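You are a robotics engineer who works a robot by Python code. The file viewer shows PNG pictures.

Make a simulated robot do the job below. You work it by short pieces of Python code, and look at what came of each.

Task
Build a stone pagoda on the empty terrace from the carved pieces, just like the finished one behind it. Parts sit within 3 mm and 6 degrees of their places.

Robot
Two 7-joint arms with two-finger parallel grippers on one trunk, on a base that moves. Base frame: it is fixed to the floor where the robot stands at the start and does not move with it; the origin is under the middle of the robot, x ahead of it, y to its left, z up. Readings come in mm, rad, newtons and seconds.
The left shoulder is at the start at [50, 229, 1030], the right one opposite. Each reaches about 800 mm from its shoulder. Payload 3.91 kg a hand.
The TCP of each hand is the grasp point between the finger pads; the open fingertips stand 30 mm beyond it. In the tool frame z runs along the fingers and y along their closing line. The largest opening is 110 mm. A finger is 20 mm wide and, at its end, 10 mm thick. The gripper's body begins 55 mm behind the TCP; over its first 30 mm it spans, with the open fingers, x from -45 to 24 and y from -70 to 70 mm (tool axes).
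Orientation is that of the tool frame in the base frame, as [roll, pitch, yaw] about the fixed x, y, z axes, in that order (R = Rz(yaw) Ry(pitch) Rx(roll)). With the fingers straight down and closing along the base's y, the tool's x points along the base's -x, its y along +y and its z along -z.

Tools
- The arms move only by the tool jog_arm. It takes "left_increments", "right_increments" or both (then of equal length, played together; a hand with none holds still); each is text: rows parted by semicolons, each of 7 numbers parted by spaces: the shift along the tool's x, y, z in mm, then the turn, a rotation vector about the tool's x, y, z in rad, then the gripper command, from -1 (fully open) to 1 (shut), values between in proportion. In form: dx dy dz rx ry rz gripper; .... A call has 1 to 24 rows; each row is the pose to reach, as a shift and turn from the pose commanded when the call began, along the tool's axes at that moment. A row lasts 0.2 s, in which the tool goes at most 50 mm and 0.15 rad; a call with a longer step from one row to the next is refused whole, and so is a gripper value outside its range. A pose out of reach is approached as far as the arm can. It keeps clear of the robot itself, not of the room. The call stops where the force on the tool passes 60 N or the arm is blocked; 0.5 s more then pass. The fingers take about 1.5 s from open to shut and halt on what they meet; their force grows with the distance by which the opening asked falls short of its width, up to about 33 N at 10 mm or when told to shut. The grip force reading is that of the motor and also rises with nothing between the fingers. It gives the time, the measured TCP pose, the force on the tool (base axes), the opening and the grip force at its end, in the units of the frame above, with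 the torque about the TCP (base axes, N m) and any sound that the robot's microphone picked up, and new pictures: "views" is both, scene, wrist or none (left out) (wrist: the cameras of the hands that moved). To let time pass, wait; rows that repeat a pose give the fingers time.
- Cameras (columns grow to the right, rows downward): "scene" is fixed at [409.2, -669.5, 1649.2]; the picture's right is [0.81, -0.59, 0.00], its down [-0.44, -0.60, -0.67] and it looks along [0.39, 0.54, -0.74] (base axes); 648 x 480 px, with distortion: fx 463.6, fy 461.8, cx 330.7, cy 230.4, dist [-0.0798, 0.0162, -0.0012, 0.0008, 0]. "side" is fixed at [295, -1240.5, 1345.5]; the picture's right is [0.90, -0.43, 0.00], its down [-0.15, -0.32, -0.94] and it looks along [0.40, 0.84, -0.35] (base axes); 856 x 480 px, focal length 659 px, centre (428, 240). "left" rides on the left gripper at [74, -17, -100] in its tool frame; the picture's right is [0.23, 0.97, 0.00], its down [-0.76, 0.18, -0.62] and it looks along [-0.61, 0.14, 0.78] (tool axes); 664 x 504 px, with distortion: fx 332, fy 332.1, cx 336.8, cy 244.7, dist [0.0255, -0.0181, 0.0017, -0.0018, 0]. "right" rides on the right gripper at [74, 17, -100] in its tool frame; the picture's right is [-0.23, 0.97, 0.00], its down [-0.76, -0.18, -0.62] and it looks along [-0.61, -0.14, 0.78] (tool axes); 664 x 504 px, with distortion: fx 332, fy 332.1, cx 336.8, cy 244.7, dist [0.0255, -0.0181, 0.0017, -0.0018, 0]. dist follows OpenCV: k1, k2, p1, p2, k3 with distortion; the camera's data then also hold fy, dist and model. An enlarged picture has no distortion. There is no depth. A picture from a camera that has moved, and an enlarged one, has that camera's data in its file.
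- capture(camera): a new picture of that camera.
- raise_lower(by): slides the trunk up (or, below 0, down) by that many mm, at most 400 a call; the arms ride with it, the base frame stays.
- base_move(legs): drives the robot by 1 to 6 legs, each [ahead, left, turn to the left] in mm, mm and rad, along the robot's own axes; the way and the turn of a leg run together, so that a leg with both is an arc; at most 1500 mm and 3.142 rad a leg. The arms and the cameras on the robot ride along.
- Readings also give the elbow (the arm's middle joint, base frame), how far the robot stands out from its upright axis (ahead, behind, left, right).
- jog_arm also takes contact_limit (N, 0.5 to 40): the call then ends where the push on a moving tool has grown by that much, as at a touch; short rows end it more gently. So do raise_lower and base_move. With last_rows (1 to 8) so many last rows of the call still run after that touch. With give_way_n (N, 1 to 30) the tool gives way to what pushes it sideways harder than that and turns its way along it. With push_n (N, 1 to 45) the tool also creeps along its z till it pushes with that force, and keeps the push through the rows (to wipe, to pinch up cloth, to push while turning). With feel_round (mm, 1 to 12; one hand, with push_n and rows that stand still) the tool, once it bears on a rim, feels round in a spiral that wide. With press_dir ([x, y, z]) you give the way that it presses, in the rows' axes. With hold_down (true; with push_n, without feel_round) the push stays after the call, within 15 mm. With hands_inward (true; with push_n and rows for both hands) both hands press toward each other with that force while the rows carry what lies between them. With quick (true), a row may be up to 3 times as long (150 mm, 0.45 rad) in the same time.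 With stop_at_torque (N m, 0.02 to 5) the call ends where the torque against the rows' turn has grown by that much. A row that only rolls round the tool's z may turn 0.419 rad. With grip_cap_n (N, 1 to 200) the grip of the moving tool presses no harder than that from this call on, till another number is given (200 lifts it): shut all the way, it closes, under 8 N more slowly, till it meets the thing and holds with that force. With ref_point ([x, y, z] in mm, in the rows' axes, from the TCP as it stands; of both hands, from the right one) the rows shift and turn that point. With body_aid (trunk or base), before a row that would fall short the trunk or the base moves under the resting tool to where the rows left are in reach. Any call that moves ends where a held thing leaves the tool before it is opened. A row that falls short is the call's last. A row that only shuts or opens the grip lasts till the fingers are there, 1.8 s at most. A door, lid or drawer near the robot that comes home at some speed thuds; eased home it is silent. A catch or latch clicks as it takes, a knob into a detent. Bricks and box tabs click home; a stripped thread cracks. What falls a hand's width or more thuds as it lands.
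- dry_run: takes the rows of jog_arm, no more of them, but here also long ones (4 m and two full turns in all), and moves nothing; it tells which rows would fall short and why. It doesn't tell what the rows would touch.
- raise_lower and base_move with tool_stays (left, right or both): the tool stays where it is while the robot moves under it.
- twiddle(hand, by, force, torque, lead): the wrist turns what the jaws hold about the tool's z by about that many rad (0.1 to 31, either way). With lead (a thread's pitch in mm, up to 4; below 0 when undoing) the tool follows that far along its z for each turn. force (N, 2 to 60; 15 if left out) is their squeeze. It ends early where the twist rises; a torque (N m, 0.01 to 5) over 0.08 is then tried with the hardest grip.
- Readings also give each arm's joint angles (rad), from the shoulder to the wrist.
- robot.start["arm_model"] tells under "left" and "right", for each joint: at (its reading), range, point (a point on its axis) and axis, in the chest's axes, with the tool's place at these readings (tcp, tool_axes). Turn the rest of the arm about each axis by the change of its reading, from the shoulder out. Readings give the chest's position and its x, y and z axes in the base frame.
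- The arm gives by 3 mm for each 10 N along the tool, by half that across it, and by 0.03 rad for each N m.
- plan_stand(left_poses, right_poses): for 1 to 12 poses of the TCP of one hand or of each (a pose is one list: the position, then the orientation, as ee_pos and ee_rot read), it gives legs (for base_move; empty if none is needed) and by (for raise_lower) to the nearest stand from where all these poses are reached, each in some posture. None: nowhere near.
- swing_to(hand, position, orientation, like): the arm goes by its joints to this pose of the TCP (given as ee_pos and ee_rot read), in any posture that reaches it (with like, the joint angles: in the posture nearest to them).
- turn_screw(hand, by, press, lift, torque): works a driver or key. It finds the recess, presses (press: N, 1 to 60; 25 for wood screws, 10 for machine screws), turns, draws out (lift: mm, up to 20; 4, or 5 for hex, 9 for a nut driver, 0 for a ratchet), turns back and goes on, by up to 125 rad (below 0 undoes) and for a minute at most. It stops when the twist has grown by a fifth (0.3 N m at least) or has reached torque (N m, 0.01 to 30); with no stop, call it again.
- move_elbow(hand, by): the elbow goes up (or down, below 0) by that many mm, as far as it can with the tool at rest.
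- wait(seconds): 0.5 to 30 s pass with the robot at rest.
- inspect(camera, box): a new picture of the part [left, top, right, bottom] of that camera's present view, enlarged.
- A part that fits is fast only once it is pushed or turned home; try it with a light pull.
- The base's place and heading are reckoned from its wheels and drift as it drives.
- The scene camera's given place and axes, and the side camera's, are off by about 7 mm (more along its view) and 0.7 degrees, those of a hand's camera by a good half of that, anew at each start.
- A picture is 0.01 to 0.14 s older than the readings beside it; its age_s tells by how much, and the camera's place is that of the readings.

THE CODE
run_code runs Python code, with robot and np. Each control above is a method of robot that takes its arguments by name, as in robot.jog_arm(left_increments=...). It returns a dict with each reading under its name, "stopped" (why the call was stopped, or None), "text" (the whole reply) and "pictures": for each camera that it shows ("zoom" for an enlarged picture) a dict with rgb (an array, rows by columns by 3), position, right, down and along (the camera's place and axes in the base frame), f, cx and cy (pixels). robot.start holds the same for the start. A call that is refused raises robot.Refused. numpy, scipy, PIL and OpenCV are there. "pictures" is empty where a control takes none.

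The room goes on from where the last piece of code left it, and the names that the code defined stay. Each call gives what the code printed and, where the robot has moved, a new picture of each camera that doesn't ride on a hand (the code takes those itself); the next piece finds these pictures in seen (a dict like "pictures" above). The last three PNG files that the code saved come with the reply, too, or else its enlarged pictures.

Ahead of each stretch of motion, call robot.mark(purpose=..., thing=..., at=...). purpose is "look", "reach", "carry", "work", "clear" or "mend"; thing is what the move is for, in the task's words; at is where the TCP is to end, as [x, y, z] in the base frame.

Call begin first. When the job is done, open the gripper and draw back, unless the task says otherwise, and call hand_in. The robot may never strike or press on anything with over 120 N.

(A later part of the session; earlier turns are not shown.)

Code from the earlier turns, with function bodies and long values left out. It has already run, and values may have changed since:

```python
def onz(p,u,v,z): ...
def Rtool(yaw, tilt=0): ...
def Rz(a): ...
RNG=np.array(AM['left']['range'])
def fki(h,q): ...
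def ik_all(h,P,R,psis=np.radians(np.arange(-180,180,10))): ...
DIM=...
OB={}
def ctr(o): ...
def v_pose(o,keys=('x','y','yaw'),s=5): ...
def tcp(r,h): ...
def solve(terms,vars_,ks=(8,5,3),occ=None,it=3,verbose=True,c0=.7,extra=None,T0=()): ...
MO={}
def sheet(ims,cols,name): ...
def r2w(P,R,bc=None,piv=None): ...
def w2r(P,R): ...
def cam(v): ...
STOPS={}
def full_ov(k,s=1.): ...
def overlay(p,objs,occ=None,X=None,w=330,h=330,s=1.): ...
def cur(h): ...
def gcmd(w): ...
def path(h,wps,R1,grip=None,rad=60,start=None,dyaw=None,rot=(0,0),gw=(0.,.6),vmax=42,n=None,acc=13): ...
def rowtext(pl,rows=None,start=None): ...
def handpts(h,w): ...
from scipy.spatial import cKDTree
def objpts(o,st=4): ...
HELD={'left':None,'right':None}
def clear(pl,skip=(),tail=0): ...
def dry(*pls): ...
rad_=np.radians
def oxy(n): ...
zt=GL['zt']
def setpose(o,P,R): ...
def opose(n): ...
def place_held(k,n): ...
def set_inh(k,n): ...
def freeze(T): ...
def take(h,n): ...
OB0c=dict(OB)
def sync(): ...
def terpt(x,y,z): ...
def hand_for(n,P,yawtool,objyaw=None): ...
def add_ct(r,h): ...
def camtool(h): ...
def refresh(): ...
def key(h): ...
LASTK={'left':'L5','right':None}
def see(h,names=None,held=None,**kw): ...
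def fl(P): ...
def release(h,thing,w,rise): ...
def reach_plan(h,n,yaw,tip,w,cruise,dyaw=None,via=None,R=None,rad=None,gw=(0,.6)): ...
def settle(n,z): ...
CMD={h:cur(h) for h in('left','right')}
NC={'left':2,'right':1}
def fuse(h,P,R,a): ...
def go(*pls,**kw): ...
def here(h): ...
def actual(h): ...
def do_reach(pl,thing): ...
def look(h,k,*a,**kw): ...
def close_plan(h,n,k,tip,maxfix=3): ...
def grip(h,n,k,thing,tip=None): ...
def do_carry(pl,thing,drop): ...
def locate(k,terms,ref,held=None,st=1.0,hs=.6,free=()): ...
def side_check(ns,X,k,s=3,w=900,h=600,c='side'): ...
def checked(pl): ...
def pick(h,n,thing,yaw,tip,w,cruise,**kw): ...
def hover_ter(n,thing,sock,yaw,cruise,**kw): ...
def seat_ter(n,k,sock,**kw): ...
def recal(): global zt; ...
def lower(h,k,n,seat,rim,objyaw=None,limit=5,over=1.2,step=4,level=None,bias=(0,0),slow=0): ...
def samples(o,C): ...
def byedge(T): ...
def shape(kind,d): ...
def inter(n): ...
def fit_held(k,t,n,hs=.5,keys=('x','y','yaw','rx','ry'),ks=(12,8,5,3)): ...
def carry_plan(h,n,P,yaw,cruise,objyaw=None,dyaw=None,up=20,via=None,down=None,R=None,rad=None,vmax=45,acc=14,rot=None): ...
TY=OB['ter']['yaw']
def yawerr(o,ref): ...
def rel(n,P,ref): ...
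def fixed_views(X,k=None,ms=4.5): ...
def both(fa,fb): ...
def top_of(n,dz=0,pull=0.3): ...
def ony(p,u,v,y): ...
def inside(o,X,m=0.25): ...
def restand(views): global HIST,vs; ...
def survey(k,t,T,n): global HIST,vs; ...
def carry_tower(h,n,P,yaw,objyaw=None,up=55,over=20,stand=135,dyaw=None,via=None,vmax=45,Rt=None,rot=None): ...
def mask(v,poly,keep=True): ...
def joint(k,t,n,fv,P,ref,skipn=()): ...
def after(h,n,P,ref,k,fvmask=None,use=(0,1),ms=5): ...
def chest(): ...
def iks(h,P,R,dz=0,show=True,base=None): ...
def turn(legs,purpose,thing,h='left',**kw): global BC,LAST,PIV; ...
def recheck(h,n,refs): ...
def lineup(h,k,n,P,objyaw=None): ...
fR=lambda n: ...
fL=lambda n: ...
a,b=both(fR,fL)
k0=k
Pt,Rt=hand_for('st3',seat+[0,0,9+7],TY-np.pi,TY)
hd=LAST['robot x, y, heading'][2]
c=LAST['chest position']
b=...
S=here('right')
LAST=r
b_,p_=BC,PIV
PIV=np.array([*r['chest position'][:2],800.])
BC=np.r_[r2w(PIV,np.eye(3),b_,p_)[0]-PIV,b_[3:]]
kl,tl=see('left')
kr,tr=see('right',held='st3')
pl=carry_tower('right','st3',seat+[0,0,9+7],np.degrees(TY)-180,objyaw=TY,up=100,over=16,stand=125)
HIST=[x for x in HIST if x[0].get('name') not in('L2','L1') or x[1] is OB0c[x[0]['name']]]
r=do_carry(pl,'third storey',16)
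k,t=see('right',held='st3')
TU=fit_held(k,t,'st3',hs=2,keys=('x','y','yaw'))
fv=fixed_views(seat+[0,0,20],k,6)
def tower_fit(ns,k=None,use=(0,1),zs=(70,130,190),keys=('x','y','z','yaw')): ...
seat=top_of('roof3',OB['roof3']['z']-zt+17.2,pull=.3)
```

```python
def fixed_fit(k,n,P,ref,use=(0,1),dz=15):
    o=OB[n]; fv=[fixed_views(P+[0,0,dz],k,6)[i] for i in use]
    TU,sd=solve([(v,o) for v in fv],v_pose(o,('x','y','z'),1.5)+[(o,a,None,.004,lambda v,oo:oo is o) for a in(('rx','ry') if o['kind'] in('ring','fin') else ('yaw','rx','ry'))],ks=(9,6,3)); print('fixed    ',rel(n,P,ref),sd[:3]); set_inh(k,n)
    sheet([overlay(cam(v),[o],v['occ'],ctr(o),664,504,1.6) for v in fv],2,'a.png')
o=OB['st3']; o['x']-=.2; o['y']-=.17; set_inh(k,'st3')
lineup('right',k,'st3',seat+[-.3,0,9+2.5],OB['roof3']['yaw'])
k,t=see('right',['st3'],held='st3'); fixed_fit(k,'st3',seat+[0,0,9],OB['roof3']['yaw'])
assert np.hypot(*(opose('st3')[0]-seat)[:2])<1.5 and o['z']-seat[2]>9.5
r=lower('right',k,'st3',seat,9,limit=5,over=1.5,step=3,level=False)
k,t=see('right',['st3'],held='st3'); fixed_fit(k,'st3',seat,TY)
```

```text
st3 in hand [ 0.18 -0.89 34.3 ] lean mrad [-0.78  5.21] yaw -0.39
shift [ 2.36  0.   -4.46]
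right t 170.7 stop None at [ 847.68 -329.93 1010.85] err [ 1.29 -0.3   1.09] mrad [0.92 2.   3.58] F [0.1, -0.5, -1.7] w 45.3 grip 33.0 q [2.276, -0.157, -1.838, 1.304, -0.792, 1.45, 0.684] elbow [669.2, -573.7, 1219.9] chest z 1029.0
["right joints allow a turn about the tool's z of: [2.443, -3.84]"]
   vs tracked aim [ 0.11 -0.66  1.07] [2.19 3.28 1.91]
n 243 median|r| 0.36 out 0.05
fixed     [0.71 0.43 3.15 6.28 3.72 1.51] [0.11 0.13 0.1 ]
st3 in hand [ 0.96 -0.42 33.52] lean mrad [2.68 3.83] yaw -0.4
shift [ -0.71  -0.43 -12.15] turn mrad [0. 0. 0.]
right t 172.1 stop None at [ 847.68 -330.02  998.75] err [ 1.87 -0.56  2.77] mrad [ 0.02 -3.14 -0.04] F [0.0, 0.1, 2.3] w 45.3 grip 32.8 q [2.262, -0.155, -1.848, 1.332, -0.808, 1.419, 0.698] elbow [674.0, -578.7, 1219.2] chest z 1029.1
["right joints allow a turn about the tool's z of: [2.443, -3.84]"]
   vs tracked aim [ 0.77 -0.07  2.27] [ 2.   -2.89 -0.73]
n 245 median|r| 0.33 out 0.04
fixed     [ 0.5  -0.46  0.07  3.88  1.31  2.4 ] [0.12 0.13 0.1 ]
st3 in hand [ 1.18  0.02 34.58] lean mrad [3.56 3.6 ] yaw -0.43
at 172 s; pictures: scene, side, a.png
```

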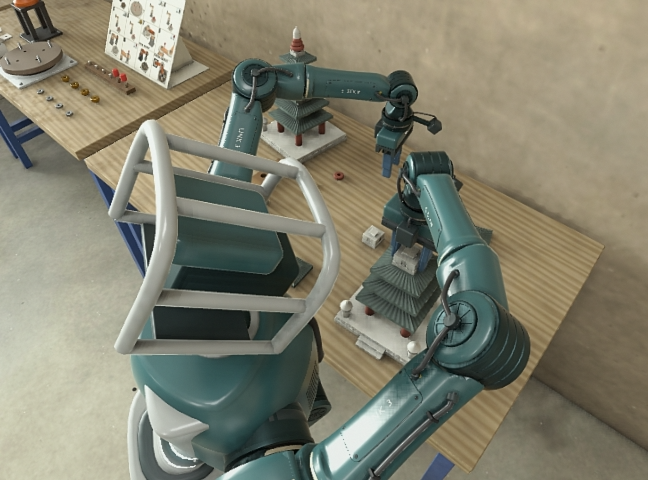

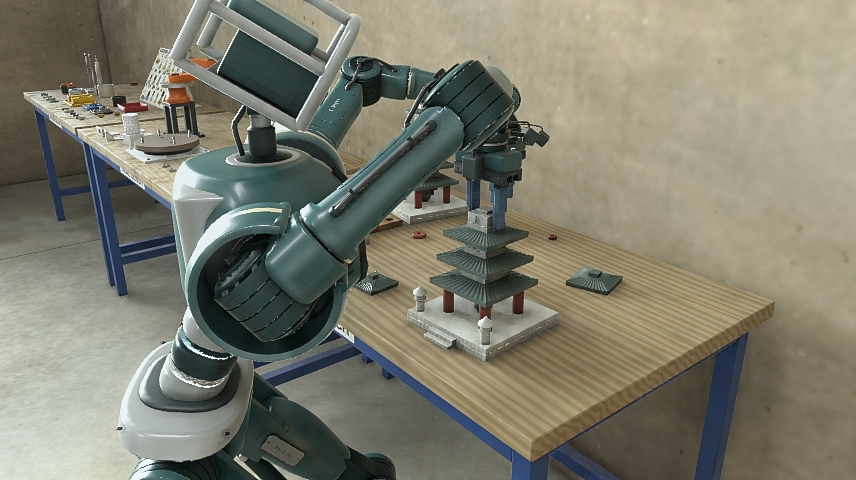

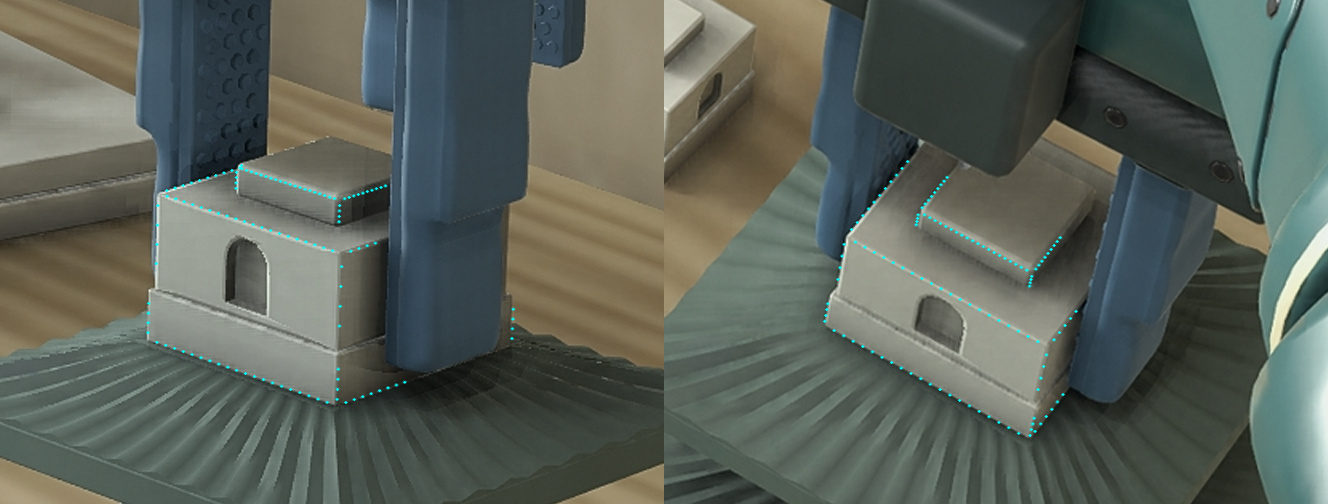

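```python
import inspect as _i
r=release('right','third storey',64,44); settle('st3',zt+183.0)
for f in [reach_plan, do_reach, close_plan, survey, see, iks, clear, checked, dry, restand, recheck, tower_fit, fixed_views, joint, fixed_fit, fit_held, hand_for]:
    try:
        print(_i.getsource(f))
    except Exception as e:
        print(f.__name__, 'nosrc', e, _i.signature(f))
for n,o in OB.items(): print(n,{a:round(float(b),3) if not isinstance(b,str) else b for a,b in o.items()})
```

```text
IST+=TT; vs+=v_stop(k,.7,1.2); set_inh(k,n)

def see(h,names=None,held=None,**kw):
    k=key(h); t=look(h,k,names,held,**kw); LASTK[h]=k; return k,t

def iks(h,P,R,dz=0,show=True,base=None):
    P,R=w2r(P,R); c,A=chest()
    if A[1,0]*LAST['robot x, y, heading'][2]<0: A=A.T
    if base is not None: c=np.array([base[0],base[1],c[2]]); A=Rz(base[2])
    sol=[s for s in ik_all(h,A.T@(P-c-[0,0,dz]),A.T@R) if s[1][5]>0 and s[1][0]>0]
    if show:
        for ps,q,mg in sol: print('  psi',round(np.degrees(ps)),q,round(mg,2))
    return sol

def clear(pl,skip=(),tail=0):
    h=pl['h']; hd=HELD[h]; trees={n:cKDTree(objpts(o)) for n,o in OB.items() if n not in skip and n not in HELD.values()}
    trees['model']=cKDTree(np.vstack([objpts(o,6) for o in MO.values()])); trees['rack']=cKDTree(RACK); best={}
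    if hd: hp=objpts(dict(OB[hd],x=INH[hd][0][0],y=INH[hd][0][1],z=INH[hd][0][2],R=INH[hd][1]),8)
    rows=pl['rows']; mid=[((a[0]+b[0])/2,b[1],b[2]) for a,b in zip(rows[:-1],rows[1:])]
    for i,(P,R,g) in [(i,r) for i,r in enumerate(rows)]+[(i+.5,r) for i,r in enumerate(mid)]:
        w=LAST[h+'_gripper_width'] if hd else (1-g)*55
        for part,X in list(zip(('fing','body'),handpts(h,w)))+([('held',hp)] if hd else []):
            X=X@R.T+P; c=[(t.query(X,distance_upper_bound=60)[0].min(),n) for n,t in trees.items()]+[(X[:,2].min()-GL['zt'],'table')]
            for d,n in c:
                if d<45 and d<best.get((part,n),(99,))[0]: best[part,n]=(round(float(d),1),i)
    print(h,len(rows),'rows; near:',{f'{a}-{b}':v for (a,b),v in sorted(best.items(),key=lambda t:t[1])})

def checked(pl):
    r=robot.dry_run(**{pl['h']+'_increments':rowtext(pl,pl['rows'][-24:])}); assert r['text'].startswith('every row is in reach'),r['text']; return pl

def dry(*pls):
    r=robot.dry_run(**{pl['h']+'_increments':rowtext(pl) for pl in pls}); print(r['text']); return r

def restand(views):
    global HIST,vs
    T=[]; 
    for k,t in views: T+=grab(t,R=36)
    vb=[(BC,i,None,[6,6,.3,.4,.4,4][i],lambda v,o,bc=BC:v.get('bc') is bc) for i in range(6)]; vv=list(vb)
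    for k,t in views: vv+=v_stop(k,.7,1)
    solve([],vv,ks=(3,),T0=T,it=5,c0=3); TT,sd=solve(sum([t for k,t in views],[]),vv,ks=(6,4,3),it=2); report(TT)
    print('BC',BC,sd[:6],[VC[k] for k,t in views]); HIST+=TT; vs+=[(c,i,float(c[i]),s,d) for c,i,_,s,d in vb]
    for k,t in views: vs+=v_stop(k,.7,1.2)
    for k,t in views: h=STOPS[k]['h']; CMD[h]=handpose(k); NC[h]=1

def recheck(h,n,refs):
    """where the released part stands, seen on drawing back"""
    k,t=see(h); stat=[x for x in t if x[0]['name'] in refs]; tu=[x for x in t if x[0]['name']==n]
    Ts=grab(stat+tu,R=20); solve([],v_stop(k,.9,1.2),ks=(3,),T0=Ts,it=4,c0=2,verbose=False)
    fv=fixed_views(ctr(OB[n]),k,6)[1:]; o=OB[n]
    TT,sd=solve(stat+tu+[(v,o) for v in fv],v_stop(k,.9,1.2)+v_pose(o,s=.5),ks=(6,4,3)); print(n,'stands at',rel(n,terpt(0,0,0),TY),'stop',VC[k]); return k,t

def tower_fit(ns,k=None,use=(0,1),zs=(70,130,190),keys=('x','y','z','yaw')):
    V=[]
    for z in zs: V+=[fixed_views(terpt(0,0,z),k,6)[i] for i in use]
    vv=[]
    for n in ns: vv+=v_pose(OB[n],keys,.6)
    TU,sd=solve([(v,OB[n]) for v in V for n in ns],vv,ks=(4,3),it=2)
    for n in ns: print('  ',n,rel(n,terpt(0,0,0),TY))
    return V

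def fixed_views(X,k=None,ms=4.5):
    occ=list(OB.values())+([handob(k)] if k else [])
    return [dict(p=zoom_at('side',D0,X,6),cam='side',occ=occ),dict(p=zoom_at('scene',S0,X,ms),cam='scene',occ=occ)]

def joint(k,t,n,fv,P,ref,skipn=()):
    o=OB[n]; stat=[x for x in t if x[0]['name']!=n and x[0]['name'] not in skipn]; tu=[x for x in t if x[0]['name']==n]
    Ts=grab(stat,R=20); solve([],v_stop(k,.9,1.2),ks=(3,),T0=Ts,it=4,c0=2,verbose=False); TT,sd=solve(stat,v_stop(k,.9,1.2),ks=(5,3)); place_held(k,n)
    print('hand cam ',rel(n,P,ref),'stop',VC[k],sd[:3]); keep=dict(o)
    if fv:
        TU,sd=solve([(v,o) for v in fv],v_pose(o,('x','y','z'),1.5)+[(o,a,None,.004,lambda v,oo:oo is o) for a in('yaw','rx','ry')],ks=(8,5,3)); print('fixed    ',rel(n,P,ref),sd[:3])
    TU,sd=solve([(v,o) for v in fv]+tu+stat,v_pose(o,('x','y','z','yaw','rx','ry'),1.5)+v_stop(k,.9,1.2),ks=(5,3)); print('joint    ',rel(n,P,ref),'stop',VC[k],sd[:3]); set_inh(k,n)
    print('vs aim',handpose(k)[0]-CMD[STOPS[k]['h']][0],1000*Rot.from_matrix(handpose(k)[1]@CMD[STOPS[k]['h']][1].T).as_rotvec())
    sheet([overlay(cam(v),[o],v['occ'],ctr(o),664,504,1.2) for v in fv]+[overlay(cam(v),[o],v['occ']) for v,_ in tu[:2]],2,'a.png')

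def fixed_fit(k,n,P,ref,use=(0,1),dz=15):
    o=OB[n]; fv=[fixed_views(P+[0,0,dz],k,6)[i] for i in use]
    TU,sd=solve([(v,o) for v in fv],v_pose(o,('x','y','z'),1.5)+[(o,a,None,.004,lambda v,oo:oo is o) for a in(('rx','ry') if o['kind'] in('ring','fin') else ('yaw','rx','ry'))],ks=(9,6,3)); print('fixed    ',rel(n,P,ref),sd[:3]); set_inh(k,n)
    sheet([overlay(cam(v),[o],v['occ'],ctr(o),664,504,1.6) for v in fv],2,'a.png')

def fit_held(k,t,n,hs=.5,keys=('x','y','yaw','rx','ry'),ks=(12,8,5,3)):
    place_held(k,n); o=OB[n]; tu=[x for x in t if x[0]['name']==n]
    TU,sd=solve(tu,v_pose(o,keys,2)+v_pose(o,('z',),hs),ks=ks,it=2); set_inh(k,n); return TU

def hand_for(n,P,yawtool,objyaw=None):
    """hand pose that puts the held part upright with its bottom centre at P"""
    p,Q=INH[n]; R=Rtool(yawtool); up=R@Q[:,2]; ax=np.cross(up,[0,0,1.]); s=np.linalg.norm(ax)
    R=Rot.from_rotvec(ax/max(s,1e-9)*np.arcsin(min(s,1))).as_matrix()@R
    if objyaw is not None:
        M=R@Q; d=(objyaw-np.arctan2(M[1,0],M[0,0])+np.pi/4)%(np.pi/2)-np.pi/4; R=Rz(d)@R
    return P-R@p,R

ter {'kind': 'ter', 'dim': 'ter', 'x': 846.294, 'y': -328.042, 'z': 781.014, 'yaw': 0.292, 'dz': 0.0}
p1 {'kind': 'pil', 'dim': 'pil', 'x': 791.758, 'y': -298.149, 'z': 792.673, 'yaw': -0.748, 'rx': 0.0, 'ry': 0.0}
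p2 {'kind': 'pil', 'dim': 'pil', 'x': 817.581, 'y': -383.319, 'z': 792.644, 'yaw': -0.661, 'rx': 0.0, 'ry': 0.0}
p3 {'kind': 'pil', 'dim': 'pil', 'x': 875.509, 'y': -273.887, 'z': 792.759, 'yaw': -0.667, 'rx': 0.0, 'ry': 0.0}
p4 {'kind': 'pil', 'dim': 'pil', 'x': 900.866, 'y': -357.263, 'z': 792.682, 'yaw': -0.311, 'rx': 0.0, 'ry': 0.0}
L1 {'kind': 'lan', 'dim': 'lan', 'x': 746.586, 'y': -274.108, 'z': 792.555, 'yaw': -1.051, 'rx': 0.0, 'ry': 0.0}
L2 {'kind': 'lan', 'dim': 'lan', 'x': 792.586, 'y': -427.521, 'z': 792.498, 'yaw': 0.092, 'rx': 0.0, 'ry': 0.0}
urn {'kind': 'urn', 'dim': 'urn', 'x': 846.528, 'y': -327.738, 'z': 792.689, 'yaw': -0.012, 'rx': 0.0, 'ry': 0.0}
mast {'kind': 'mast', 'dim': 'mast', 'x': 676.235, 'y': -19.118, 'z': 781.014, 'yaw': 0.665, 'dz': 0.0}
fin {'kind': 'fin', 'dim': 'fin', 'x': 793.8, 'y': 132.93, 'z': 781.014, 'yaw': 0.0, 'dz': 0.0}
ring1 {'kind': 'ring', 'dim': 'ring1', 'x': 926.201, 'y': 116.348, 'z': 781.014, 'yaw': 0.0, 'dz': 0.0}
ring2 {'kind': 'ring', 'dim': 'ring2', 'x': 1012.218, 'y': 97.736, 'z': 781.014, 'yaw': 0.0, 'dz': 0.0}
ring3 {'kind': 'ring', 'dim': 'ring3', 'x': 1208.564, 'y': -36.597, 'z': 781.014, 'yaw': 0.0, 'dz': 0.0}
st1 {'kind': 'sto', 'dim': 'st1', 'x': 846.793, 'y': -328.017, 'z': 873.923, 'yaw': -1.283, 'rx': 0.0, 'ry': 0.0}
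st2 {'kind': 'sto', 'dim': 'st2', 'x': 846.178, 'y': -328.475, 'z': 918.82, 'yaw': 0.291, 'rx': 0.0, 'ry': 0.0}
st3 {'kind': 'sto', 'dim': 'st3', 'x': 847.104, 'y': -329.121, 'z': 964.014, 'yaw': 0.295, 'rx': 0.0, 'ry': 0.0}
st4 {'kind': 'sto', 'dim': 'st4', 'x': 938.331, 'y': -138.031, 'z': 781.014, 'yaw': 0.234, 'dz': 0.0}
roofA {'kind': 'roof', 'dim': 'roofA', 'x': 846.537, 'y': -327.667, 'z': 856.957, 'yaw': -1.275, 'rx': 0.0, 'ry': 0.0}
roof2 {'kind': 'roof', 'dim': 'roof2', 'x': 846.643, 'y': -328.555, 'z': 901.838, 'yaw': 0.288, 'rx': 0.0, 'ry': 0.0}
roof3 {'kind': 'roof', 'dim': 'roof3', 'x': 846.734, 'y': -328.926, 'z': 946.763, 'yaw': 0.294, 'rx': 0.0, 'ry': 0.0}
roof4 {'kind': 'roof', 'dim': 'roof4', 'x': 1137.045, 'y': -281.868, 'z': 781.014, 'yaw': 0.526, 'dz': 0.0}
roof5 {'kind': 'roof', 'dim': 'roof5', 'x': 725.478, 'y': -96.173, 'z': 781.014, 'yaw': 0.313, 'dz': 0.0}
at 174 s; pictures: scene, side
```

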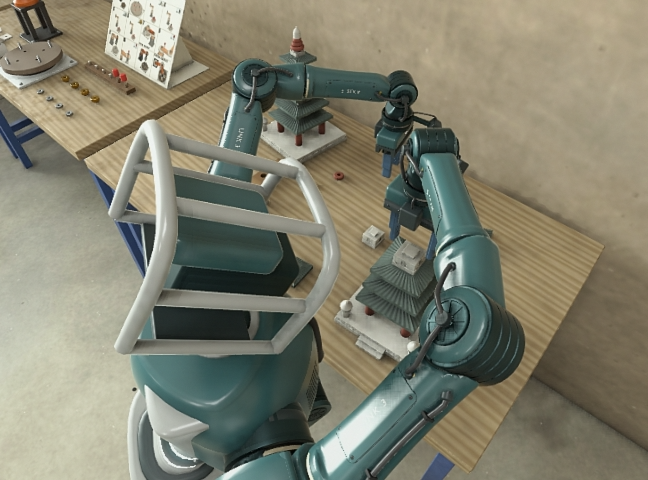

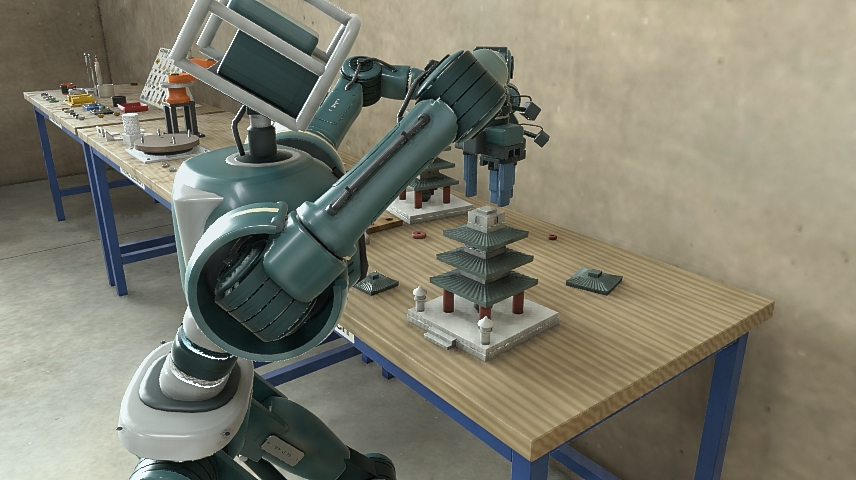

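```python
k,t=recheck('right','st3',['roof3','roof2','roofA','ter','L1','L2']); settle('st3',zt+183.0)
print(here('right'),here('left'),LAST['right_joint angles'],LAST['right_elbow'])
print(DIM['roof4'],DIM['roof5'],DIM['st4'],DIM['mast'],DIM['ring1'],DIM['ring2'],DIM['ring3'],DIM['fin'])
```

```text
ter [-1.26  1.56  0.45  0.26]; L2 [-1.69  1.28  0.02  0.  ]; roofA [-1.25 -0.52 -0.02  0.12]; roof2 [-1.76  1.51  0.32  0.26]; roof3 [-1.92  1.49  0.35  0.18]; st3 [-1.62  1.2   1.06  0.1 ]; 
n 754 median|r| 0.34 out 0.09
st3 stands at [  0.81  -1.21 183.     0.     0.     3.75] stop [ 1.86 -1.37 -0.62 -0.42  0.32 -2.26]
(array([ 847.08, -329.56, 1040.83]), array([[ 0.95,  0.3 ,  0.  ],
       [ 0.3 , -0.95,  0.  ],
       [ 0.  , -0.  , -1.  ]])) (array([1039.49,  -69.92,  941.6 ]), array([[ 0.43, -0.91, -0.  ],
       [-0.91, -0.43, -0.  ],
       [ 0.  ,  0.  , -1.  ]])) [2.306, -0.161, -1.801, 1.239, -0.775, 1.525, 0.665] [665.1, -571.8, 1228.3]
{'a': np.float64(43.9474527510281), 't': np.float64(10.863233851767726), 'H': np.float64(25.87297223811065), 'ze': np.float64(7.66969711818928), 'up': np.float64(2.3414321535682143), 'zp': np.float64(16.950979849140513), 'tt': np.float64(10.032275641915854)} {'a': np.float64(35.94604309337327), 't': np.float64(7.861602043225964), 'H': np.float64(25.784305753907056), 'ze': np.float64(7.4828363792131185), 'up': np.float64(2.4648474952100674), 'zp': np.float64(16.945330383111944), 'tt': np.float64(7.13284107009938)} {'a': np.float64(18.963379039197456), 'b': np.float64(19.76502711346917), 'h': np.float64(27.66995054167347), 't': np.float64(9.390712769927799), 'H': np.float64(34.11635549705035)} {'a': np.float64(14.969936233598116), 'h': np.float64(9.50951231919037), 'r1': np.float64(14.522710557744393), 'z1': np.float64(11.805635473160127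), 'r': np.float64(4.009233627745001), 'H': np.float64(55.82497262591522)} {'r': np.float64(18.632611244194592), 'rh': np.float64(4.32841428455188), 'H': np.float64(10.174700484555956), 'rt': np.float64(15.437689037290333)} {'r': np.float64(15.030773773741734), 'rh': np.float64(4.222935870181359), 'H': np.float64(10.152130418450021), 'rt': np.float64(11.941057037248173)} {'r': np.float64(11.652377573918683), 'rh': np.float64(4.0173009109069895), 'H': np.float64(10.000033679398054), 'rt': np.float64(8.483020595377113)} {'r': np.float64(9.50888146230068), 'r3': np.float64(0.1996400540611444), 'H': np.float64(29.607023839423714)}
at 174 s; pictures: 723_zoom.png, 724_zoom.png, 725_zoom.png
```

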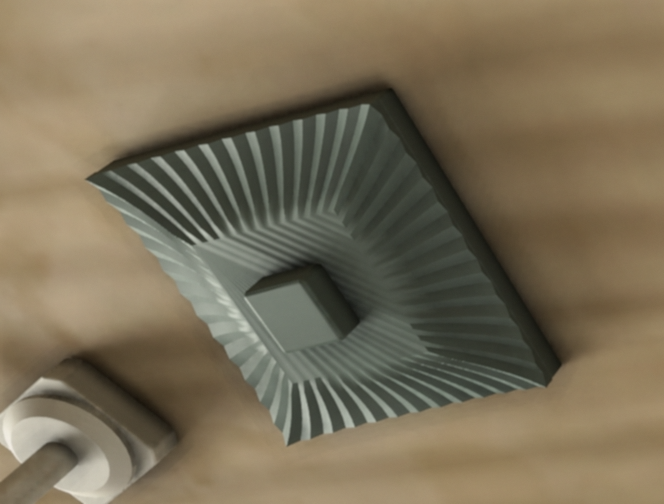

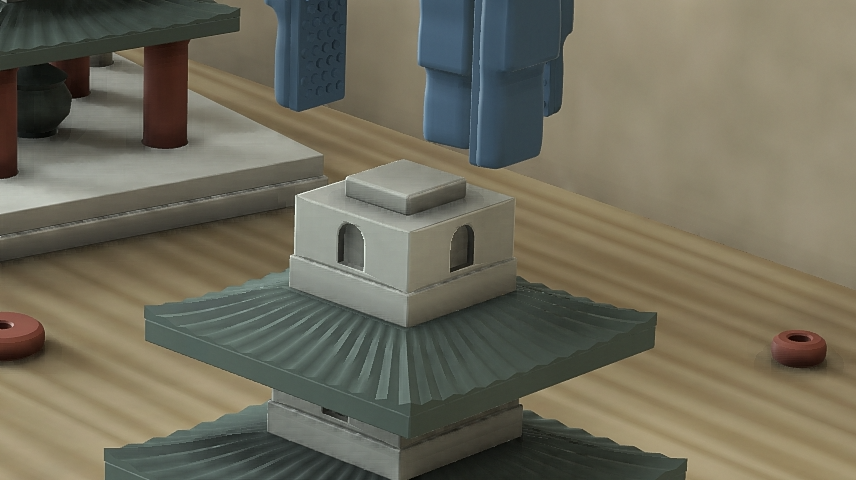

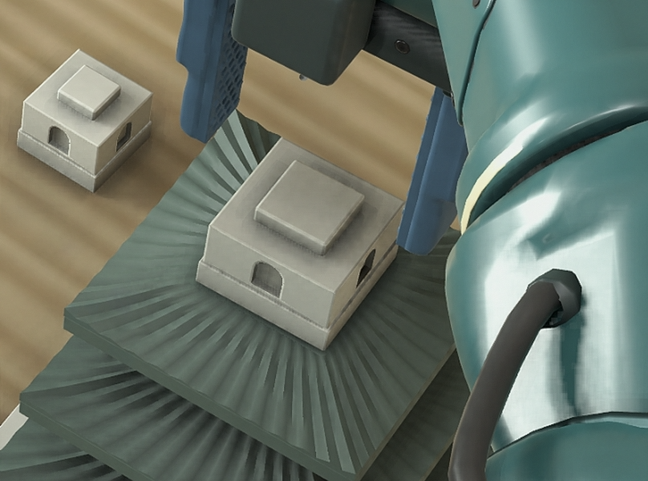

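```python
def armpts(h,Prf,ps,hd,cz,base=(453.8,-331.5)):
    s=1 if h=='left' else -1; S=np.array([50,229.*s,cz]); W=np.array(Prf,float)+[0,0,190]; d=np.linalg.norm(W-S); w=(W-S)/d
    a=np.array([0,0,1.]); a=a-w*(a@w); a/=np.linalg.norm(a); b=s*np.cross(a,w); e=np.cos(ps)*a+np.sin(ps)*b
    x=(310.6**2-300.7**2+d*d)/(2*d); E=S+w*x+e*np.sqrt(max(310.6**2-x*x,0))
    pts=np.vstack([np.linspace(S,E,10),np.linspace(E,W,10),np.linspace(W,np.array(Prf,float),7)])
    return pts@Rz(hd).T+[*base,0]
def los(pts,C,X):
    d=X-C; L=np.linalg.norm(d); d/=L; v=pts-C; s=np.clip(v@d,0,L); return np.linalg.norm(v-np.outer(s,d),axis=1).min()
Cs=np.array([295,-1240.5,1345.5]); Cc=np.array([409.2,-669.5,1649.2])
for Prf in [(230,-420,900),(150,-480,900),(100,-520,880),(300,-420,950),(200,-520,950),(250,-380,850),(120,-450,780)]:
  for ps in (60,90,120):
    out=[]
    for hd,dz in((-.327,0),(.05,120),(-.56,150)):
        pts=armpts('right',np.array(Prf)+[0,0,dz],rad_(ps),hd,1030+dz)
        out.append([int(min(los(pts,C,terpt(0,0,z)) for z in zs)) for C,zs in((Cs,(210,260) if dz==0 else (260,350)),(Cc,(210,260) if dz==0 else (260,350)))])
    print(Prf,ps,out)
```

```text
(230, -420, 900) 60 [[87, 345], [22, 224], [111, 305]]
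(230, -420, 900) 90 [[87, 345], [9, 224], [111, 305]]
(230, -420, 900) 120 [[87, 345], [51, 224], [111, 305]]
(150, -480, 900) 60 [[137, 345], [6, 224], [192, 305]]
(150, -480, 900) 90 [[137, 345], [4, 224], [192, 305]]
(150, -480, 900) 120 [[137, 345], [26, 224], [192, 305]]
(100, -520, 880) 60 [[190, 345], [10, 224], [244, 305]]
(100, -520, 880) 90 [[190, 345], [22, 224], [244, 305]]
(100, -520, 880) 120 [[190, 345], [36, 224], [244, 305]]
(300, -420, 950) 60 [[28, 345], [68, 224], [41, 305]]
(300, -420, 950) 90 [[49, 345], [4, 224], [41, 305]]
(300, -420, 950) 120 [[58, 345], [83, 224], [41, 305]]
(200, -520, 950) 60 [[75, 345], [43, 224], [143, 305]]
(200, -520, 950) 90 [[75, 345], [15, 224], [143, 305]]
(200, -520, 950) 120 [[75, 345], [38, 224], [143, 305]]
(250, -380, 850) 60 [[114, 345], [10, 224], [92, 305]]
(250, -380, 850) 90 [[118, 345], [37, 224], [92, 305]]
(250, -380, 850) 120 [[118, 345], [68, 224], [92, 305]]
(120, -450, 780) 60 [[246, 345], [73, 224], [245, 305]]
(120, -450, 780) 90 [[246, 345], [95, 224], [245, 305]]
(120, -450, 780) 120 [[246, 345], [95, 224], [245, 305]]
at 174 s; pictures: none, as the robot has not moved
```

```python
def fR(n):
    S=here('right'); return path('right',[np.array([745,-700,1025.]),np.array([430,-845,965.])],Rtool(rad_(-45)),start=S,rad=[(160,160)],n=n,vmax=46)
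def fL(n):
    h='left'; S=here(h); R=Rtool(OB['roof4']['yaw']+np.pi/2); tgt=np.r_[oxy('roof4'),zt+22+30]; zc=zt+30+110
    return path(h,[np.r_[tgt[:2],zc],tgt],R,grip=gcmd(42),start=S,rad=[(110,75)],rot=(0,zc-tgt[2]),n=n)
a,b=both(fR,fL)
iks('left',*b['rows'][-1][:2]); print(len(a['rows']))
iks('right',*a['rows'][-1][:2])
for px in [(530,462),(775,300)]: print(onz(cam(dict(p=seen['side'],cam='side')),px,zt) if False else '',end='')
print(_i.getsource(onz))
```

```text
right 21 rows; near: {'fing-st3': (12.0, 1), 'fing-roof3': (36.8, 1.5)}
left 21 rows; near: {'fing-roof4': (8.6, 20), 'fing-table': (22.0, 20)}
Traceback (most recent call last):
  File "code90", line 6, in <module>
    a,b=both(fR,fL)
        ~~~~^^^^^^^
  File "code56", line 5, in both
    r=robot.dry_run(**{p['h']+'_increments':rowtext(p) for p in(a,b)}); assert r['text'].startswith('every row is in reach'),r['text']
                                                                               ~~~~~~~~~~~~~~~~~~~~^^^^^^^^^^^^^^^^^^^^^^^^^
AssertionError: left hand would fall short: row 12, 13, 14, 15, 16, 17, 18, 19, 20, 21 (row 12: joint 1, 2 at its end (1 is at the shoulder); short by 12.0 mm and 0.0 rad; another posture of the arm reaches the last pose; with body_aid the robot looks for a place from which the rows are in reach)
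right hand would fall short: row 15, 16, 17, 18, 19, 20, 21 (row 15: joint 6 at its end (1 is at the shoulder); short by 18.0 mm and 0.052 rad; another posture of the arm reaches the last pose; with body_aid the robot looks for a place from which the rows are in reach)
at 174 s; pictures: scene, side
```

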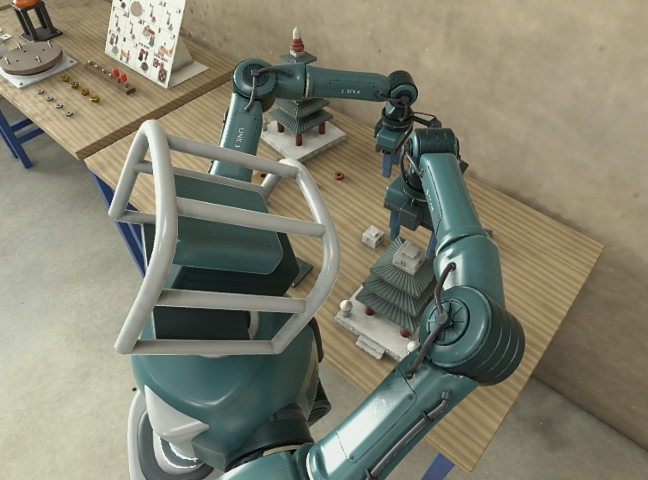

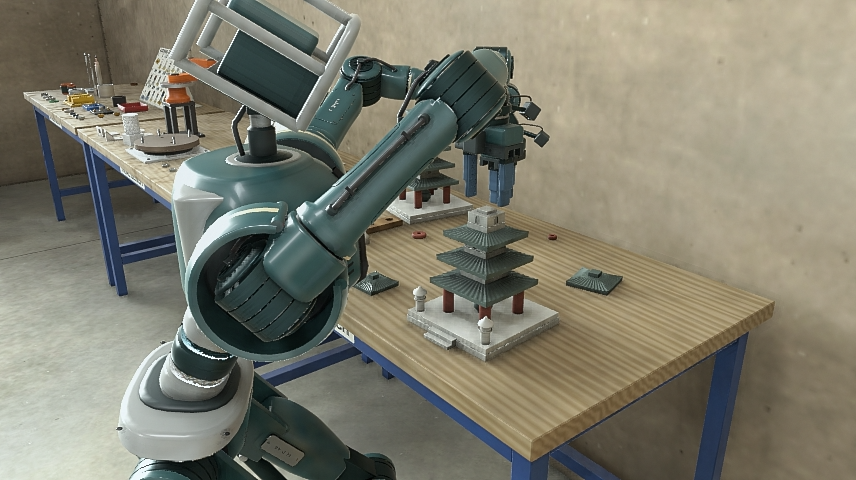

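```python
print(RNG.T)
R4=Rtool(OB['roof4']['yaw']+np.pi/2)
for z in (52,140,220):
    print(z); iks('left',np.r_[oxy('roof4'),zt+z],R4)
```

```text
[[-1.15 -0.4  -2.57  0.03 -2.86 -2.01 -3.  ]
 [ 2.97  2.57  2.57  2.51  2.86  2.01  3.  ]]
52
  psi -160 [ 1.22 -0.07  0.35  0.73  2.77  1.91 -0.91] 0.09
  psi -150 [ 1.25 -0.12  0.51  0.73  2.59  1.88 -0.97] 0.13
  psi -140 [ 1.28 -0.17  0.68  0.73  2.41  1.84 -1.02] 0.16
  psi -130 [ 1.33 -0.22  0.85  0.73  2.24  1.8  -1.07] 0.18
  psi -120 [ 1.38 -0.25  1.03  0.73  2.07  1.74 -1.1 ] 0.15
  psi -110 [ 1.43 -0.28  1.21  0.73  1.9   1.69 -1.13] 0.12
  psi -100 [ 1.5  -0.3   1.39  0.73  1.74  1.62 -1.14] 0.1
  psi -90 [ 1.56 -0.3   1.57  0.73  1.58  1.56 -1.15] 0.1
  psi -80 [ 1.62 -0.3   1.75  0.73  1.41  1.5  -1.14] 0.1
  psi -70 [ 1.69 -0.28  1.93  0.73  1.25  1.44 -1.13] 0.12
  psi -60 [ 1.74 -0.25  2.11  0.73  1.08  1.38 -1.1 ] 0.15
  psi -50 [ 1.79 -0.22  2.29  0.73  0.91  1.32 -1.07] 0.18
  psi -40 [ 1.84 -0.17  2.46  0.73  0.74  1.28 -1.02] 0.11
  psi 40 [ 1.85  0.29 -2.49  0.73 -0.74  1.28 -0.53] 0.07
  psi 50 [ 1.8   0.33 -2.32  0.73 -0.91  1.32 -0.48] 0.25
  psi 60 [ 1.75  0.37 -2.13  0.73 -1.08  1.38 -0.45] 0.43
  psi 70 [ 1.69  0.4  -1.95  0.73 -1.25  1.44 -0.42] 0.57
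  psi 80 [ 1.63  0.41 -1.76  0.73 -1.41  1.5  -0.41] 0.51
  psi 90 [ 1.56  0.42 -1.57  0.73 -1.57  1.56 -0.4 ] 0.45
  psi 100 [ 1.49  0.41 -1.38  0.73 -1.74  1.62 -0.41] 0.38
  psi 110 [ 1.43  0.4  -1.19  0.73 -1.9   1.69 -0.42] 0.32
  psi 120 [ 1.37  0.37 -1.01  0.73 -2.07  1.74 -0.45] 0.26
  psi 130 [ 1.32  0.33 -0.82  0.73 -2.24  1.8  -0.49] 0.21
  psi 140 [ 1.27  0.28 -0.65  0.73 -2.41  1.84 -0.53] 0.16
  psi 150 [ 1.24  0.23 -0.48  0.73 -2.59  1.88 -0.58] 0.13
  psi 160 [ 1.22  0.18 -0.31  0.73 -2.77  1.91 -0.64] 0.09
140
  psi -150 [ 1.42 -0.1   0.51  0.67  2.57  2.   -0.96] 0.01
  psi -140 [ 1.46 -0.15  0.68  0.67  2.38  1.96 -1.01] 0.04
  psi -130 [ 1.5  -0.19  0.85  0.67  2.2   1.92 -1.05] 0.09
  psi -120 [ 1.54 -0.22  1.02  0.67  2.03  1.87 -1.08] 0.14
  psi -110 [ 1.59 -0.25  1.2   0.67  1.86  1.82 -1.11] 0.15
  psi -100 [ 1.65 -0.27  1.38  0.67  1.69  1.76 -1.12] 0.14
  psi -90 [ 1.71 -0.27  1.56  0.67  1.52  1.7  -1.12] 0.13
  psi -80 [ 1.77 -0.27  1.74  0.67  1.36  1.64 -1.11] 0.14
  psi -70 [ 1.82 -0.25  1.92  0.67  1.2   1.59 -1.1 ] 0.15
  psi -60 [ 1.87 -0.23  2.1   0.67  1.03  1.54 -1.07] 0.17
  psi -50 [ 1.92 -0.19  2.28  0.67  0.87  1.49 -1.04] 0.21
  psi -40 [ 1.96 -0.15  2.45  0.67  0.7   1.45 -0.99] 0.12
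  psi 40 [ 1.97  0.26 -2.49  0.67 -0.7   1.45 -0.56] 0.07
  psi 50 [ 1.93  0.3  -2.32  0.67 -0.86  1.49 -0.52] 0.25
  psi 60 [ 1.88  0.34 -2.14  0.67 -1.03  1.54 -0.48] 0.43
  psi 70 [ 1.83  0.36 -1.95  0.67 -1.2   1.59 -0.46] 0.42
  psi 80 [ 1.77  0.38 -1.77  0.67 -1.36  1.64 -0.44] 0.36
  psi 90 [ 1.71  0.39 -1.58  0.67 -1.52  1.7  -0.43] 0.31
  psi 100 [ 1.65  0.38 -1.39  0.67 -1.69  1.76 -0.44] 0.25
  psi 110 [ 1.59  0.37 -1.21  0.67 -1.86  1.82 -0.45] 0.19
  psi 120 [ 1.54  0.34 -1.02  0.67 -2.03  1.87 -0.47] 0.14
  psi 130 [ 1.49  0.31 -0.84  0.67 -2.2   1.92 -0.5 ] 0.09
  psi 140 [ 1.45  0.27 -0.66  0.67 -2.38  1.96 -0.54] 0.04
  psi 150 [ 1.42  0.22 -0.49  0.67 -2.56  2.   -0.59] 0.01
220
  psi -140 [ 1.69 -0.07  0.68  0.4   2.39  1.99 -0.92] 0.01
  psi -130 [ 1.71 -0.09  0.85  0.4   2.21  1.97 -0.95] 0.04
  psi -120 [ 1.74 -0.11  1.03  0.4   2.04  1.94 -0.97] 0.07
  psi -110 [ 1.77 -0.13  1.2   0.4   1.86  1.91 -0.98] 0.1
  psi -100 [ 1.8  -0.14  1.38  0.4   1.69  1.87 -0.99] 0.14
  psi -90 [ 1.84 -0.14  1.55  0.4   1.52  1.83 -0.99] 0.17
  psi -80 [ 1.87 -0.14  1.73  0.4   1.35  1.8  -0.98] 0.21
  psi -70 [ 1.91 -0.13  1.91  0.4   1.18  1.77 -0.97] 0.24
  psi -60 [ 1.94 -0.12  2.08  0.4   1.01  1.73 -0.96] 0.27
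  psi -50 [ 1.97 -0.1   2.26  0.4   0.84  1.71 -0.93] 0.3
  psi -40 [ 1.99 -0.07  2.43  0.4   0.67  1.68 -0.91] 0.14
  psi 40 [ 2.    0.18 -2.48  0.4  -0.67  1.68 -0.64] 0.09
  psi 50 [ 1.97  0.21 -2.3   0.4  -0.84  1.71 -0.62] 0.26
  psi 60 [ 1.95  0.23 -2.12  0.4  -1.01  1.73 -0.6 ] 0.27
  psi 70 [ 1.91  0.24 -1.95  0.4  -1.18  1.77 -0.58] 0.24
  psi 80 [ 1.88  0.25 -1.77  0.4  -1.34  1.8  -0.57] 0.21
  psi 90 [ 1.84  0.26 -1.59  0.4  -1.51  1.83 -0.56] 0.17
  psi 100 [ 1.81  0.25 -1.41  0.4  -1.69  1.87 -0.57] 0.14
  psi 110 [ 1.77  0.24 -1.23  0.4  -1.86  1.91 -0.57] 0.1
  psi 120 [ 1.74  0.23 -1.05  0.4  -2.03  1.94 -0.59] 0.07
  psi 130 [ 1.71  0.21 -0.87  0.4  -2.21  1.97 -0.61] 0.04
  psi 140 [ 1.69  0.19 -0.7   0.4  -2.39  1.99 -0.63] 0.01
at 174 s; pictures: none, as the robot has not moved
```

```python
def wfk(h,q,base=None):
    P,R,S,E,W=fki(h,q); c=np.array(LAST['chest position']); A=Rz(LAST['robot x, y, heading'][2])
    f=lambda X:r2w(c+A@X,np.eye(3))[0]
    return f(P),r2w(c+A@P,A@R)[1],f(S),f(E),f(W)
def simswing(h,q0,q1,N=16,w=42,show=True):
    trees={n:cKDTree(objpts(o)) for n,o in OB.items() if n not in HELD.values()}; trees['model']=cKDTree(np.vstack([objpts(o,6) for o in MO.values()]))
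    A=wfk(h,q0)[0]; B=wfk(h,q1)[0]; out=[]
    for f in np.linspace(0,1,N+1):
        P,R,S,E,W=wfk(h,np.array(q0)*(1-f)+np.array(q1)*f); X=np.vstack(handpts(h,w))@R.T+P
        arm=np.vstack([np.linspace(S,E,10),np.linspace(E,W,10)])
        dh=min((t.query(X)[0].min(),n) for n,t in trees.items()); da=min((t.query(arm)[0].min(),n) for n,t in trees.items())
        u=(B-A)/np.linalg.norm(B-A); s=np.clip((P-A)@u,0,np.linalg.norm(B-A)); dev=np.linalg.norm(P-A-s*u)
        out.append((dev,X[:,2].min()-zt,dh[0],da[0]))
        if show: print(round(f,2),P.round(),'tilt',round(np.degrees(np.arccos(-R[2,2]))),'dev',round(dev),'low',round(X[:,2].min()-zt),'hand',round(dh[0]),dh[1],'arm',round(da[0]),da[1],'E',E.round())
    o=np.array(out); return o[:,0].max().round(),o[:,1:].min(0).round()
q0=LAST['left_joint angles']
for z in (110,140,180):
  for ps,q,mg in iks('left',np.r_[oxy('roof4'),zt+z],R4,show=False):
    if 35<np.degrees(ps)<135: print(z,round(np.degrees(ps)),simswing('left',q0,q,show=False))
q=[s[1] for s in iks('left',np.r_[oxy('roof4'),zt+140],R4,show=False) if round(np.degrees(s[0]))==70][0]
simswing('left',q0,q)
```

```text
110 40 (np.float64(269.0), array([-153.,    1.,   31.]))
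110 50 (np.float64(258.0), array([-143.,    1.,   45.]))
110 60 (np.float64(248.0), array([-132.,    1.,   58.]))
110 70 (np.float64(243.0), array([-122.,    1.,   67.]))
110 80 (np.float64(242.0), array([-113.,    2.,   70.]))
110 90 (np.float64(242.0), array([-104.,    1.,   72.]))
110 100 (np.float64(244.0), array([-97.,   1.,  72.]))
110 110 (np.float64(246.0), array([-90.,   1.,  72.]))
110 120 (np.float64(250.0), array([-87.,   1.,  73.]))
110 130 (np.float64(255.0), array([-84.,   1.,  71.]))
140 40 (np.float64(264.0), array([-143.,    1.,   35.]))
140 50 (np.float64(251.0), array([-132.,    1.,   51.]))
140 60 (np.float64(241.0), array([-122.,    1.,   65.]))
140 70 (np.float64(239.0), array([-112.,    1.,   65.]))
140 80 (np.float64(238.0), array([-103.,    1.,   68.]))
140 90 (np.float64(238.0), array([-94.,   2.,  69.]))
140 100 (np.float64(240.0), array([-87.,   1.,  69.]))
140 110 (np.float64(243.0), array([-81.,   1.,  70.]))
140 120 (np.float64(247.0), array([-76.,   1.,  71.]))
140 130 (np.float64(252.0), array([-71.,   0.,  67.]))
180 40 (np.float64(259.0), array([-137.,    1.,   37.]))
180 50 (np.float64(245.0), array([-125.,    1.,   52.]))
180 60 (np.float64(241.0), array([-114.,    2.,   59.]))
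180 70 (np.float64(238.0), array([-104.,    1.,   58.]))
180 80 (np.float64(237.0), array([-95.,   1.,  60.]))
180 90 (np.float64(238.0), array([-86.,   1.,  61.]))
180 100 (np.float64(240.0), array([-79.,   1.,  60.]))
180 110 (np.float64(243.0), array([-72.,   1.,  62.]))
180 120 (np.float64(247.0), array([-67.,   1.,  63.]))
180 130 (np.float64(252.0), array([-62.,   1.,  59.]))
0.0 [1040.  -70.  941.] tilt 0 dev 0 low 130 hand 123 st4 arm 238 mast E [ 774.   67. 1166.]
0.06 [1038.   -0.  946.] tilt 3 dev 70 low 135 hand 145 ring2 arm 236 mast E [ 746.   98. 1156.]
0.12 [1026.   57.  936.] tilt 7 dev 128 low 122 hand 114 ring2 arm 208 model E [ 722.  124. 1136.]
0.19 [1012.   99.  911.] tilt 11 dev 173 low 95 hand 66 model arm 150 model E [ 703.  144. 1109.]
0.25 [999. 121. 876.] tilt 16 dev 206 low 58 hand 24 model arm 102 model E [ 692.  156. 1076.]
0.31 [991. 124. 835.] tilt 21 dev 226 low 15 hand 6 model arm 74 model E [ 690.  161. 1041.]
0.38 [990. 108. 795.] tilt 27 dev 236 low -28 hand 6 model arm 65 model E [ 697.  157. 1006.]
0.44 [995.  77. 759.] tilt 31 dev 239 low -65 hand 2 ring2 arm 76 model E [712. 146. 976.]
0.5 [1005.   34.  732.] tilt 35 dev 236 low -92 hand 15 ring2 arm 102 ring2 E [733. 128. 952.]
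0.56 [1019.  -16.  716.] tilt 38 dev 232 low -108 hand 1 ring2 arm 80 ring2 E [760. 103. 937.]
0.62 [1034.  -68.  713.] tilt 39 dev 228 low -112 hand 34 ring3 arm 93 ring2 E [789.  74. 932.]
0.69 [1051. -120.  720.] tilt 37 dev 216 low -104 hand 42 st4 arm 126 ring3 E [818.  42. 938.]
0.75 [1068. -166.  739.] tilt 34 dev 194 low -85 hand 44 roof4 arm 135 ring3 E [844.   7. 954.]
0.81 [1085. -206.  768.] tilt 28 dev 161 low -55 hand 29 roof4 arm 160 st4 E [864. -29. 980.]
0.88 [1103. -239.  807.] tilt 21 dev 119 low -13 hand 1 roof4 arm 187 roof3 E [ 878.  -65. 1014.]
0.94 [1121. -264.  858.] tilt 11 dev 65 low 41 hand 19 roof4 arm 177 roof3 E [ 882.  -99. 1055.]
1.0 [1137. -281.  921.] tilt 0 dev 0 low 110 hand 85 roof4 arm 186 roof3 E [ 877. -131. 1099.]
at 174 s; pictures: none, as the robot has not moved
```

```python
c_=np.array(LAST['chest position']); A_=Rz(LAST['robot x, y, heading'][2]); q0=np.array(q0)
def quick(q0,q1,N=12):
    L=[fki('left',q0*(1-f)+q1*f) for f in np.linspace(0,1,N+1)]; P=np.array([c_+A_@l[0] for l in L]); tilt=max(np.degrees(np.arccos(np.clip(-l[1][2,2],-1,1))) for l in L)
    u=(P[-1]-P[0]); n=np.linalg.norm(u); u=u/max(n,1e-6); s=np.clip((P-P[0])@u,0,n); dev=np.linalg.norm(P-P[0]-np.outer(s,u),axis=1).max()
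    return np.linalg.norm(np.diff(P,axis=0),axis=1).sum(),dev,min(P[0,2],P[-1,2])-P[:,2].min(),tilt,P[:,1].max(),P[:,2].min()
res=[]; hov=np.r_[oxy('roof4'),zt+140]
for x in range(800,1101,40):
  for y in range(-200,121,40):
    for z in (930,980,1030,1090):
        P=np.array([x,y,z],float); Pr,Rr=w2r(P,R4)
        for ps,q,mg in ik_all('left',A_.T@(Pr-c_),A_.T@Rr,np.radians(np.arange(40,171,10))):
            if q[5]>0 and q[1]<1.5 and mg>.15:
                m=quick(q0,q)
                if m[2]<40 and m[1]<170: res.append((m[0]+np.linalg.norm(P-hov),P,round(np.degrees(ps)),q,m))
res.sort(key=lambda r:r[0]); print(len(res))
for r_ in res[:25]: print(round(r_[0]),r_[1],r_[2],r_[3],np.round(r_[4]))
```

```text
72
621 [ 920. -120.  930.] 100 [ 1.57  1.31 -1.26  2.02 -1.43  1.85  0.01] [350. 140.  30.  11.  40. 899.]
622 [920. -80. 930.] 100 [ 1.57  1.42 -1.26  2.01 -1.44  1.85 -0.11] [326. 130.  22.   8.  49. 908.]
623 [960. -80. 930.] 100 [ 1.6   1.33 -1.31  1.85 -1.48  1.84 -0.19] [355. 148.  33.  10.  65. 897.]
634 [ 880. -120.  930.] 100 [ 1.54  1.38 -1.2   2.17 -1.38  1.85  0.1 ] [330. 123.  21.  10.  25. 909.]
639 [960. -40. 930.] 100 [ 1.63  1.42 -1.34  1.82 -1.49  1.84 -0.31] [339. 121.  25.   8.  77. 904.]
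646 [ 880. -160.  930.] 100 [ 1.55  1.25 -1.22  2.17 -1.38  1.85  0.22] [361. 128.  32.  13.  21. 898.]
655 [1000.  -40.  930.] 100 [ 1.64  1.32 -1.37  1.65 -1.53  1.84 -0.38] [377. 140.  39.  10.  92. 891.]
657 [ 840. -120.  930.] 100 [ 1.49  1.45 -1.12  2.32 -1.32  1.85  0.18] [319. 105.  12.   9.   9. 918.]
670 [ 920. -160.  980.] 90 [ 2.15  1.16 -1.79  1.95 -1.24  1.77  0.08] [414. 143.  37.  22.  44. 904.]
670 [ 840. -160.  930.] 100 [ 1.53  1.3  -1.17  2.31 -1.32  1.85  0.33] [349. 112.  23.  13.   7. 907.]
671 [960.   0. 930.] 100 [ 1.71  1.49 -1.43  1.77 -1.5   1.84 -0.43] [338. 100.  20.   6.  95. 910.]
678 [ 880. -160.  930.] 90 [ 2.04  1.26 -1.77  2.17 -1.31  1.7   0.19] [394. 138.  39.  17.  34. 890.]
682 [1000.    0.  930.] 100 [ 1.68  1.38 -1.42  1.6  -1.54  1.83 -0.5 ] [369. 118.  33.   8. 107. 897.]
683 [ 920. -120.  980.] 90 [ 2.34  1.25 -1.99  1.96 -1.24  1.77 -0.03] [406. 152.  34.  20.  56. 907.]
689 [ 880. -160.  980.] 90 [ 2.24  1.21 -1.83  2.1  -1.19  1.77  0.18] [399. 136.  25.  22.  32. 916.]
693 [ 880. -200.  980.] 90 [ 2.06  1.1  -1.65  2.08 -1.2   1.77  0.29] [417. 128.  31.  24.  25. 910.]
694 [ 840. -200.  930.] 100 [ 1.55  1.14 -1.19  2.28 -1.34  1.85  0.46] [386. 117.  35.  17.   5. 895.]
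699 [ 880. -120.  930.] 90 [ 2.34  1.37 -2.08  2.17 -1.31  1.7   0.06] [395. 148.  38.  17.  51. 891.]
703 [ 920. -160. 1030.] 90 [ 2.28  1.1  -1.82  1.86 -1.15  1.85  0.06] [432. 142.  17.  25.  44. 924.]
709 [ 920. -200. 1030.] 90 [ 2.15  1.   -1.68  1.84 -1.16  1.85  0.16] [452. 133.  24.  27.  38. 917.]
710 [ 840. -160.  930.] 90 [ 2.13  1.31 -1.82  2.31 -1.27  1.69  0.28] [389. 129.  30.  18.  24. 899.]
711 [ 880. -120.  980.] 90 [ 2.54  1.31 -2.15  2.11 -1.19  1.77  0.05] [402. 144.  25.  21.  48. 916.]
714 [ 840. -200.  930.] 90 [ 1.93  1.17 -1.62  2.28 -1.28  1.69  0.41] [405. 122.  37.  20.  15. 892.]
717 [ 880. -200.  980.] 80 [ 2.36  1.06 -2.01  2.08 -1.12  1.63  0.23] [441. 128.  38.  28.  30. 903.]
717 [ 920. -120. 1030.] 90 [ 2.47  1.18 -2.02  1.87 -1.15  1.85 -0.05] [425. 151.  15.  24.  55. 926.]
at 174 s; pictures: none, as the robot has not moved
```

```python
S=here('left'); tgt=np.r_[oxy('roof4'),zt+52]; ok=[]; import time as _t; t0=_t.time()
for x in (860,900,940,980):
  for y in (-140,-80,-20,40):
    for z in (880,930,990):
        v=np.array([x,y,z],float)
        pl=path('left',[v,np.r_[tgt[:2],zt+125],tgt],R4,grip=gcmd(42),start=S,rad=[(40,40),(110,60)],rot=(0,70),vmax=46)
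        if len(pl['rows'])>24: pl=path('left',[v,np.r_[tgt[:2],zt+125],tgt],R4,grip=gcmd(42),start=S,rad=[(40,40),(110,60)],rot=(0,70),n=24)
        tx=robot.dry_run(left_increments=rowtext(pl))['text']
        if tx.startswith('every'): ok.append((v,len(pl['rows']))); print(v,len(pl['rows']),tx[:100])
    if _t.time()-t0>60: break
print(len(ok),_t.time()-t0,tx)
```

```text
0 25.14629554748535 left hand would fall short: row 11, 12, 13, 14, 15 (row 11: joint 1, 2 at its end (1 is at the shoulder); short by 25.0 mm and 0.0 rad; another posture of the arm reaches the last pose; with body_aid the robot looks for a place from which the rows are in reach)
at 174 s; pictures: scene, side
```

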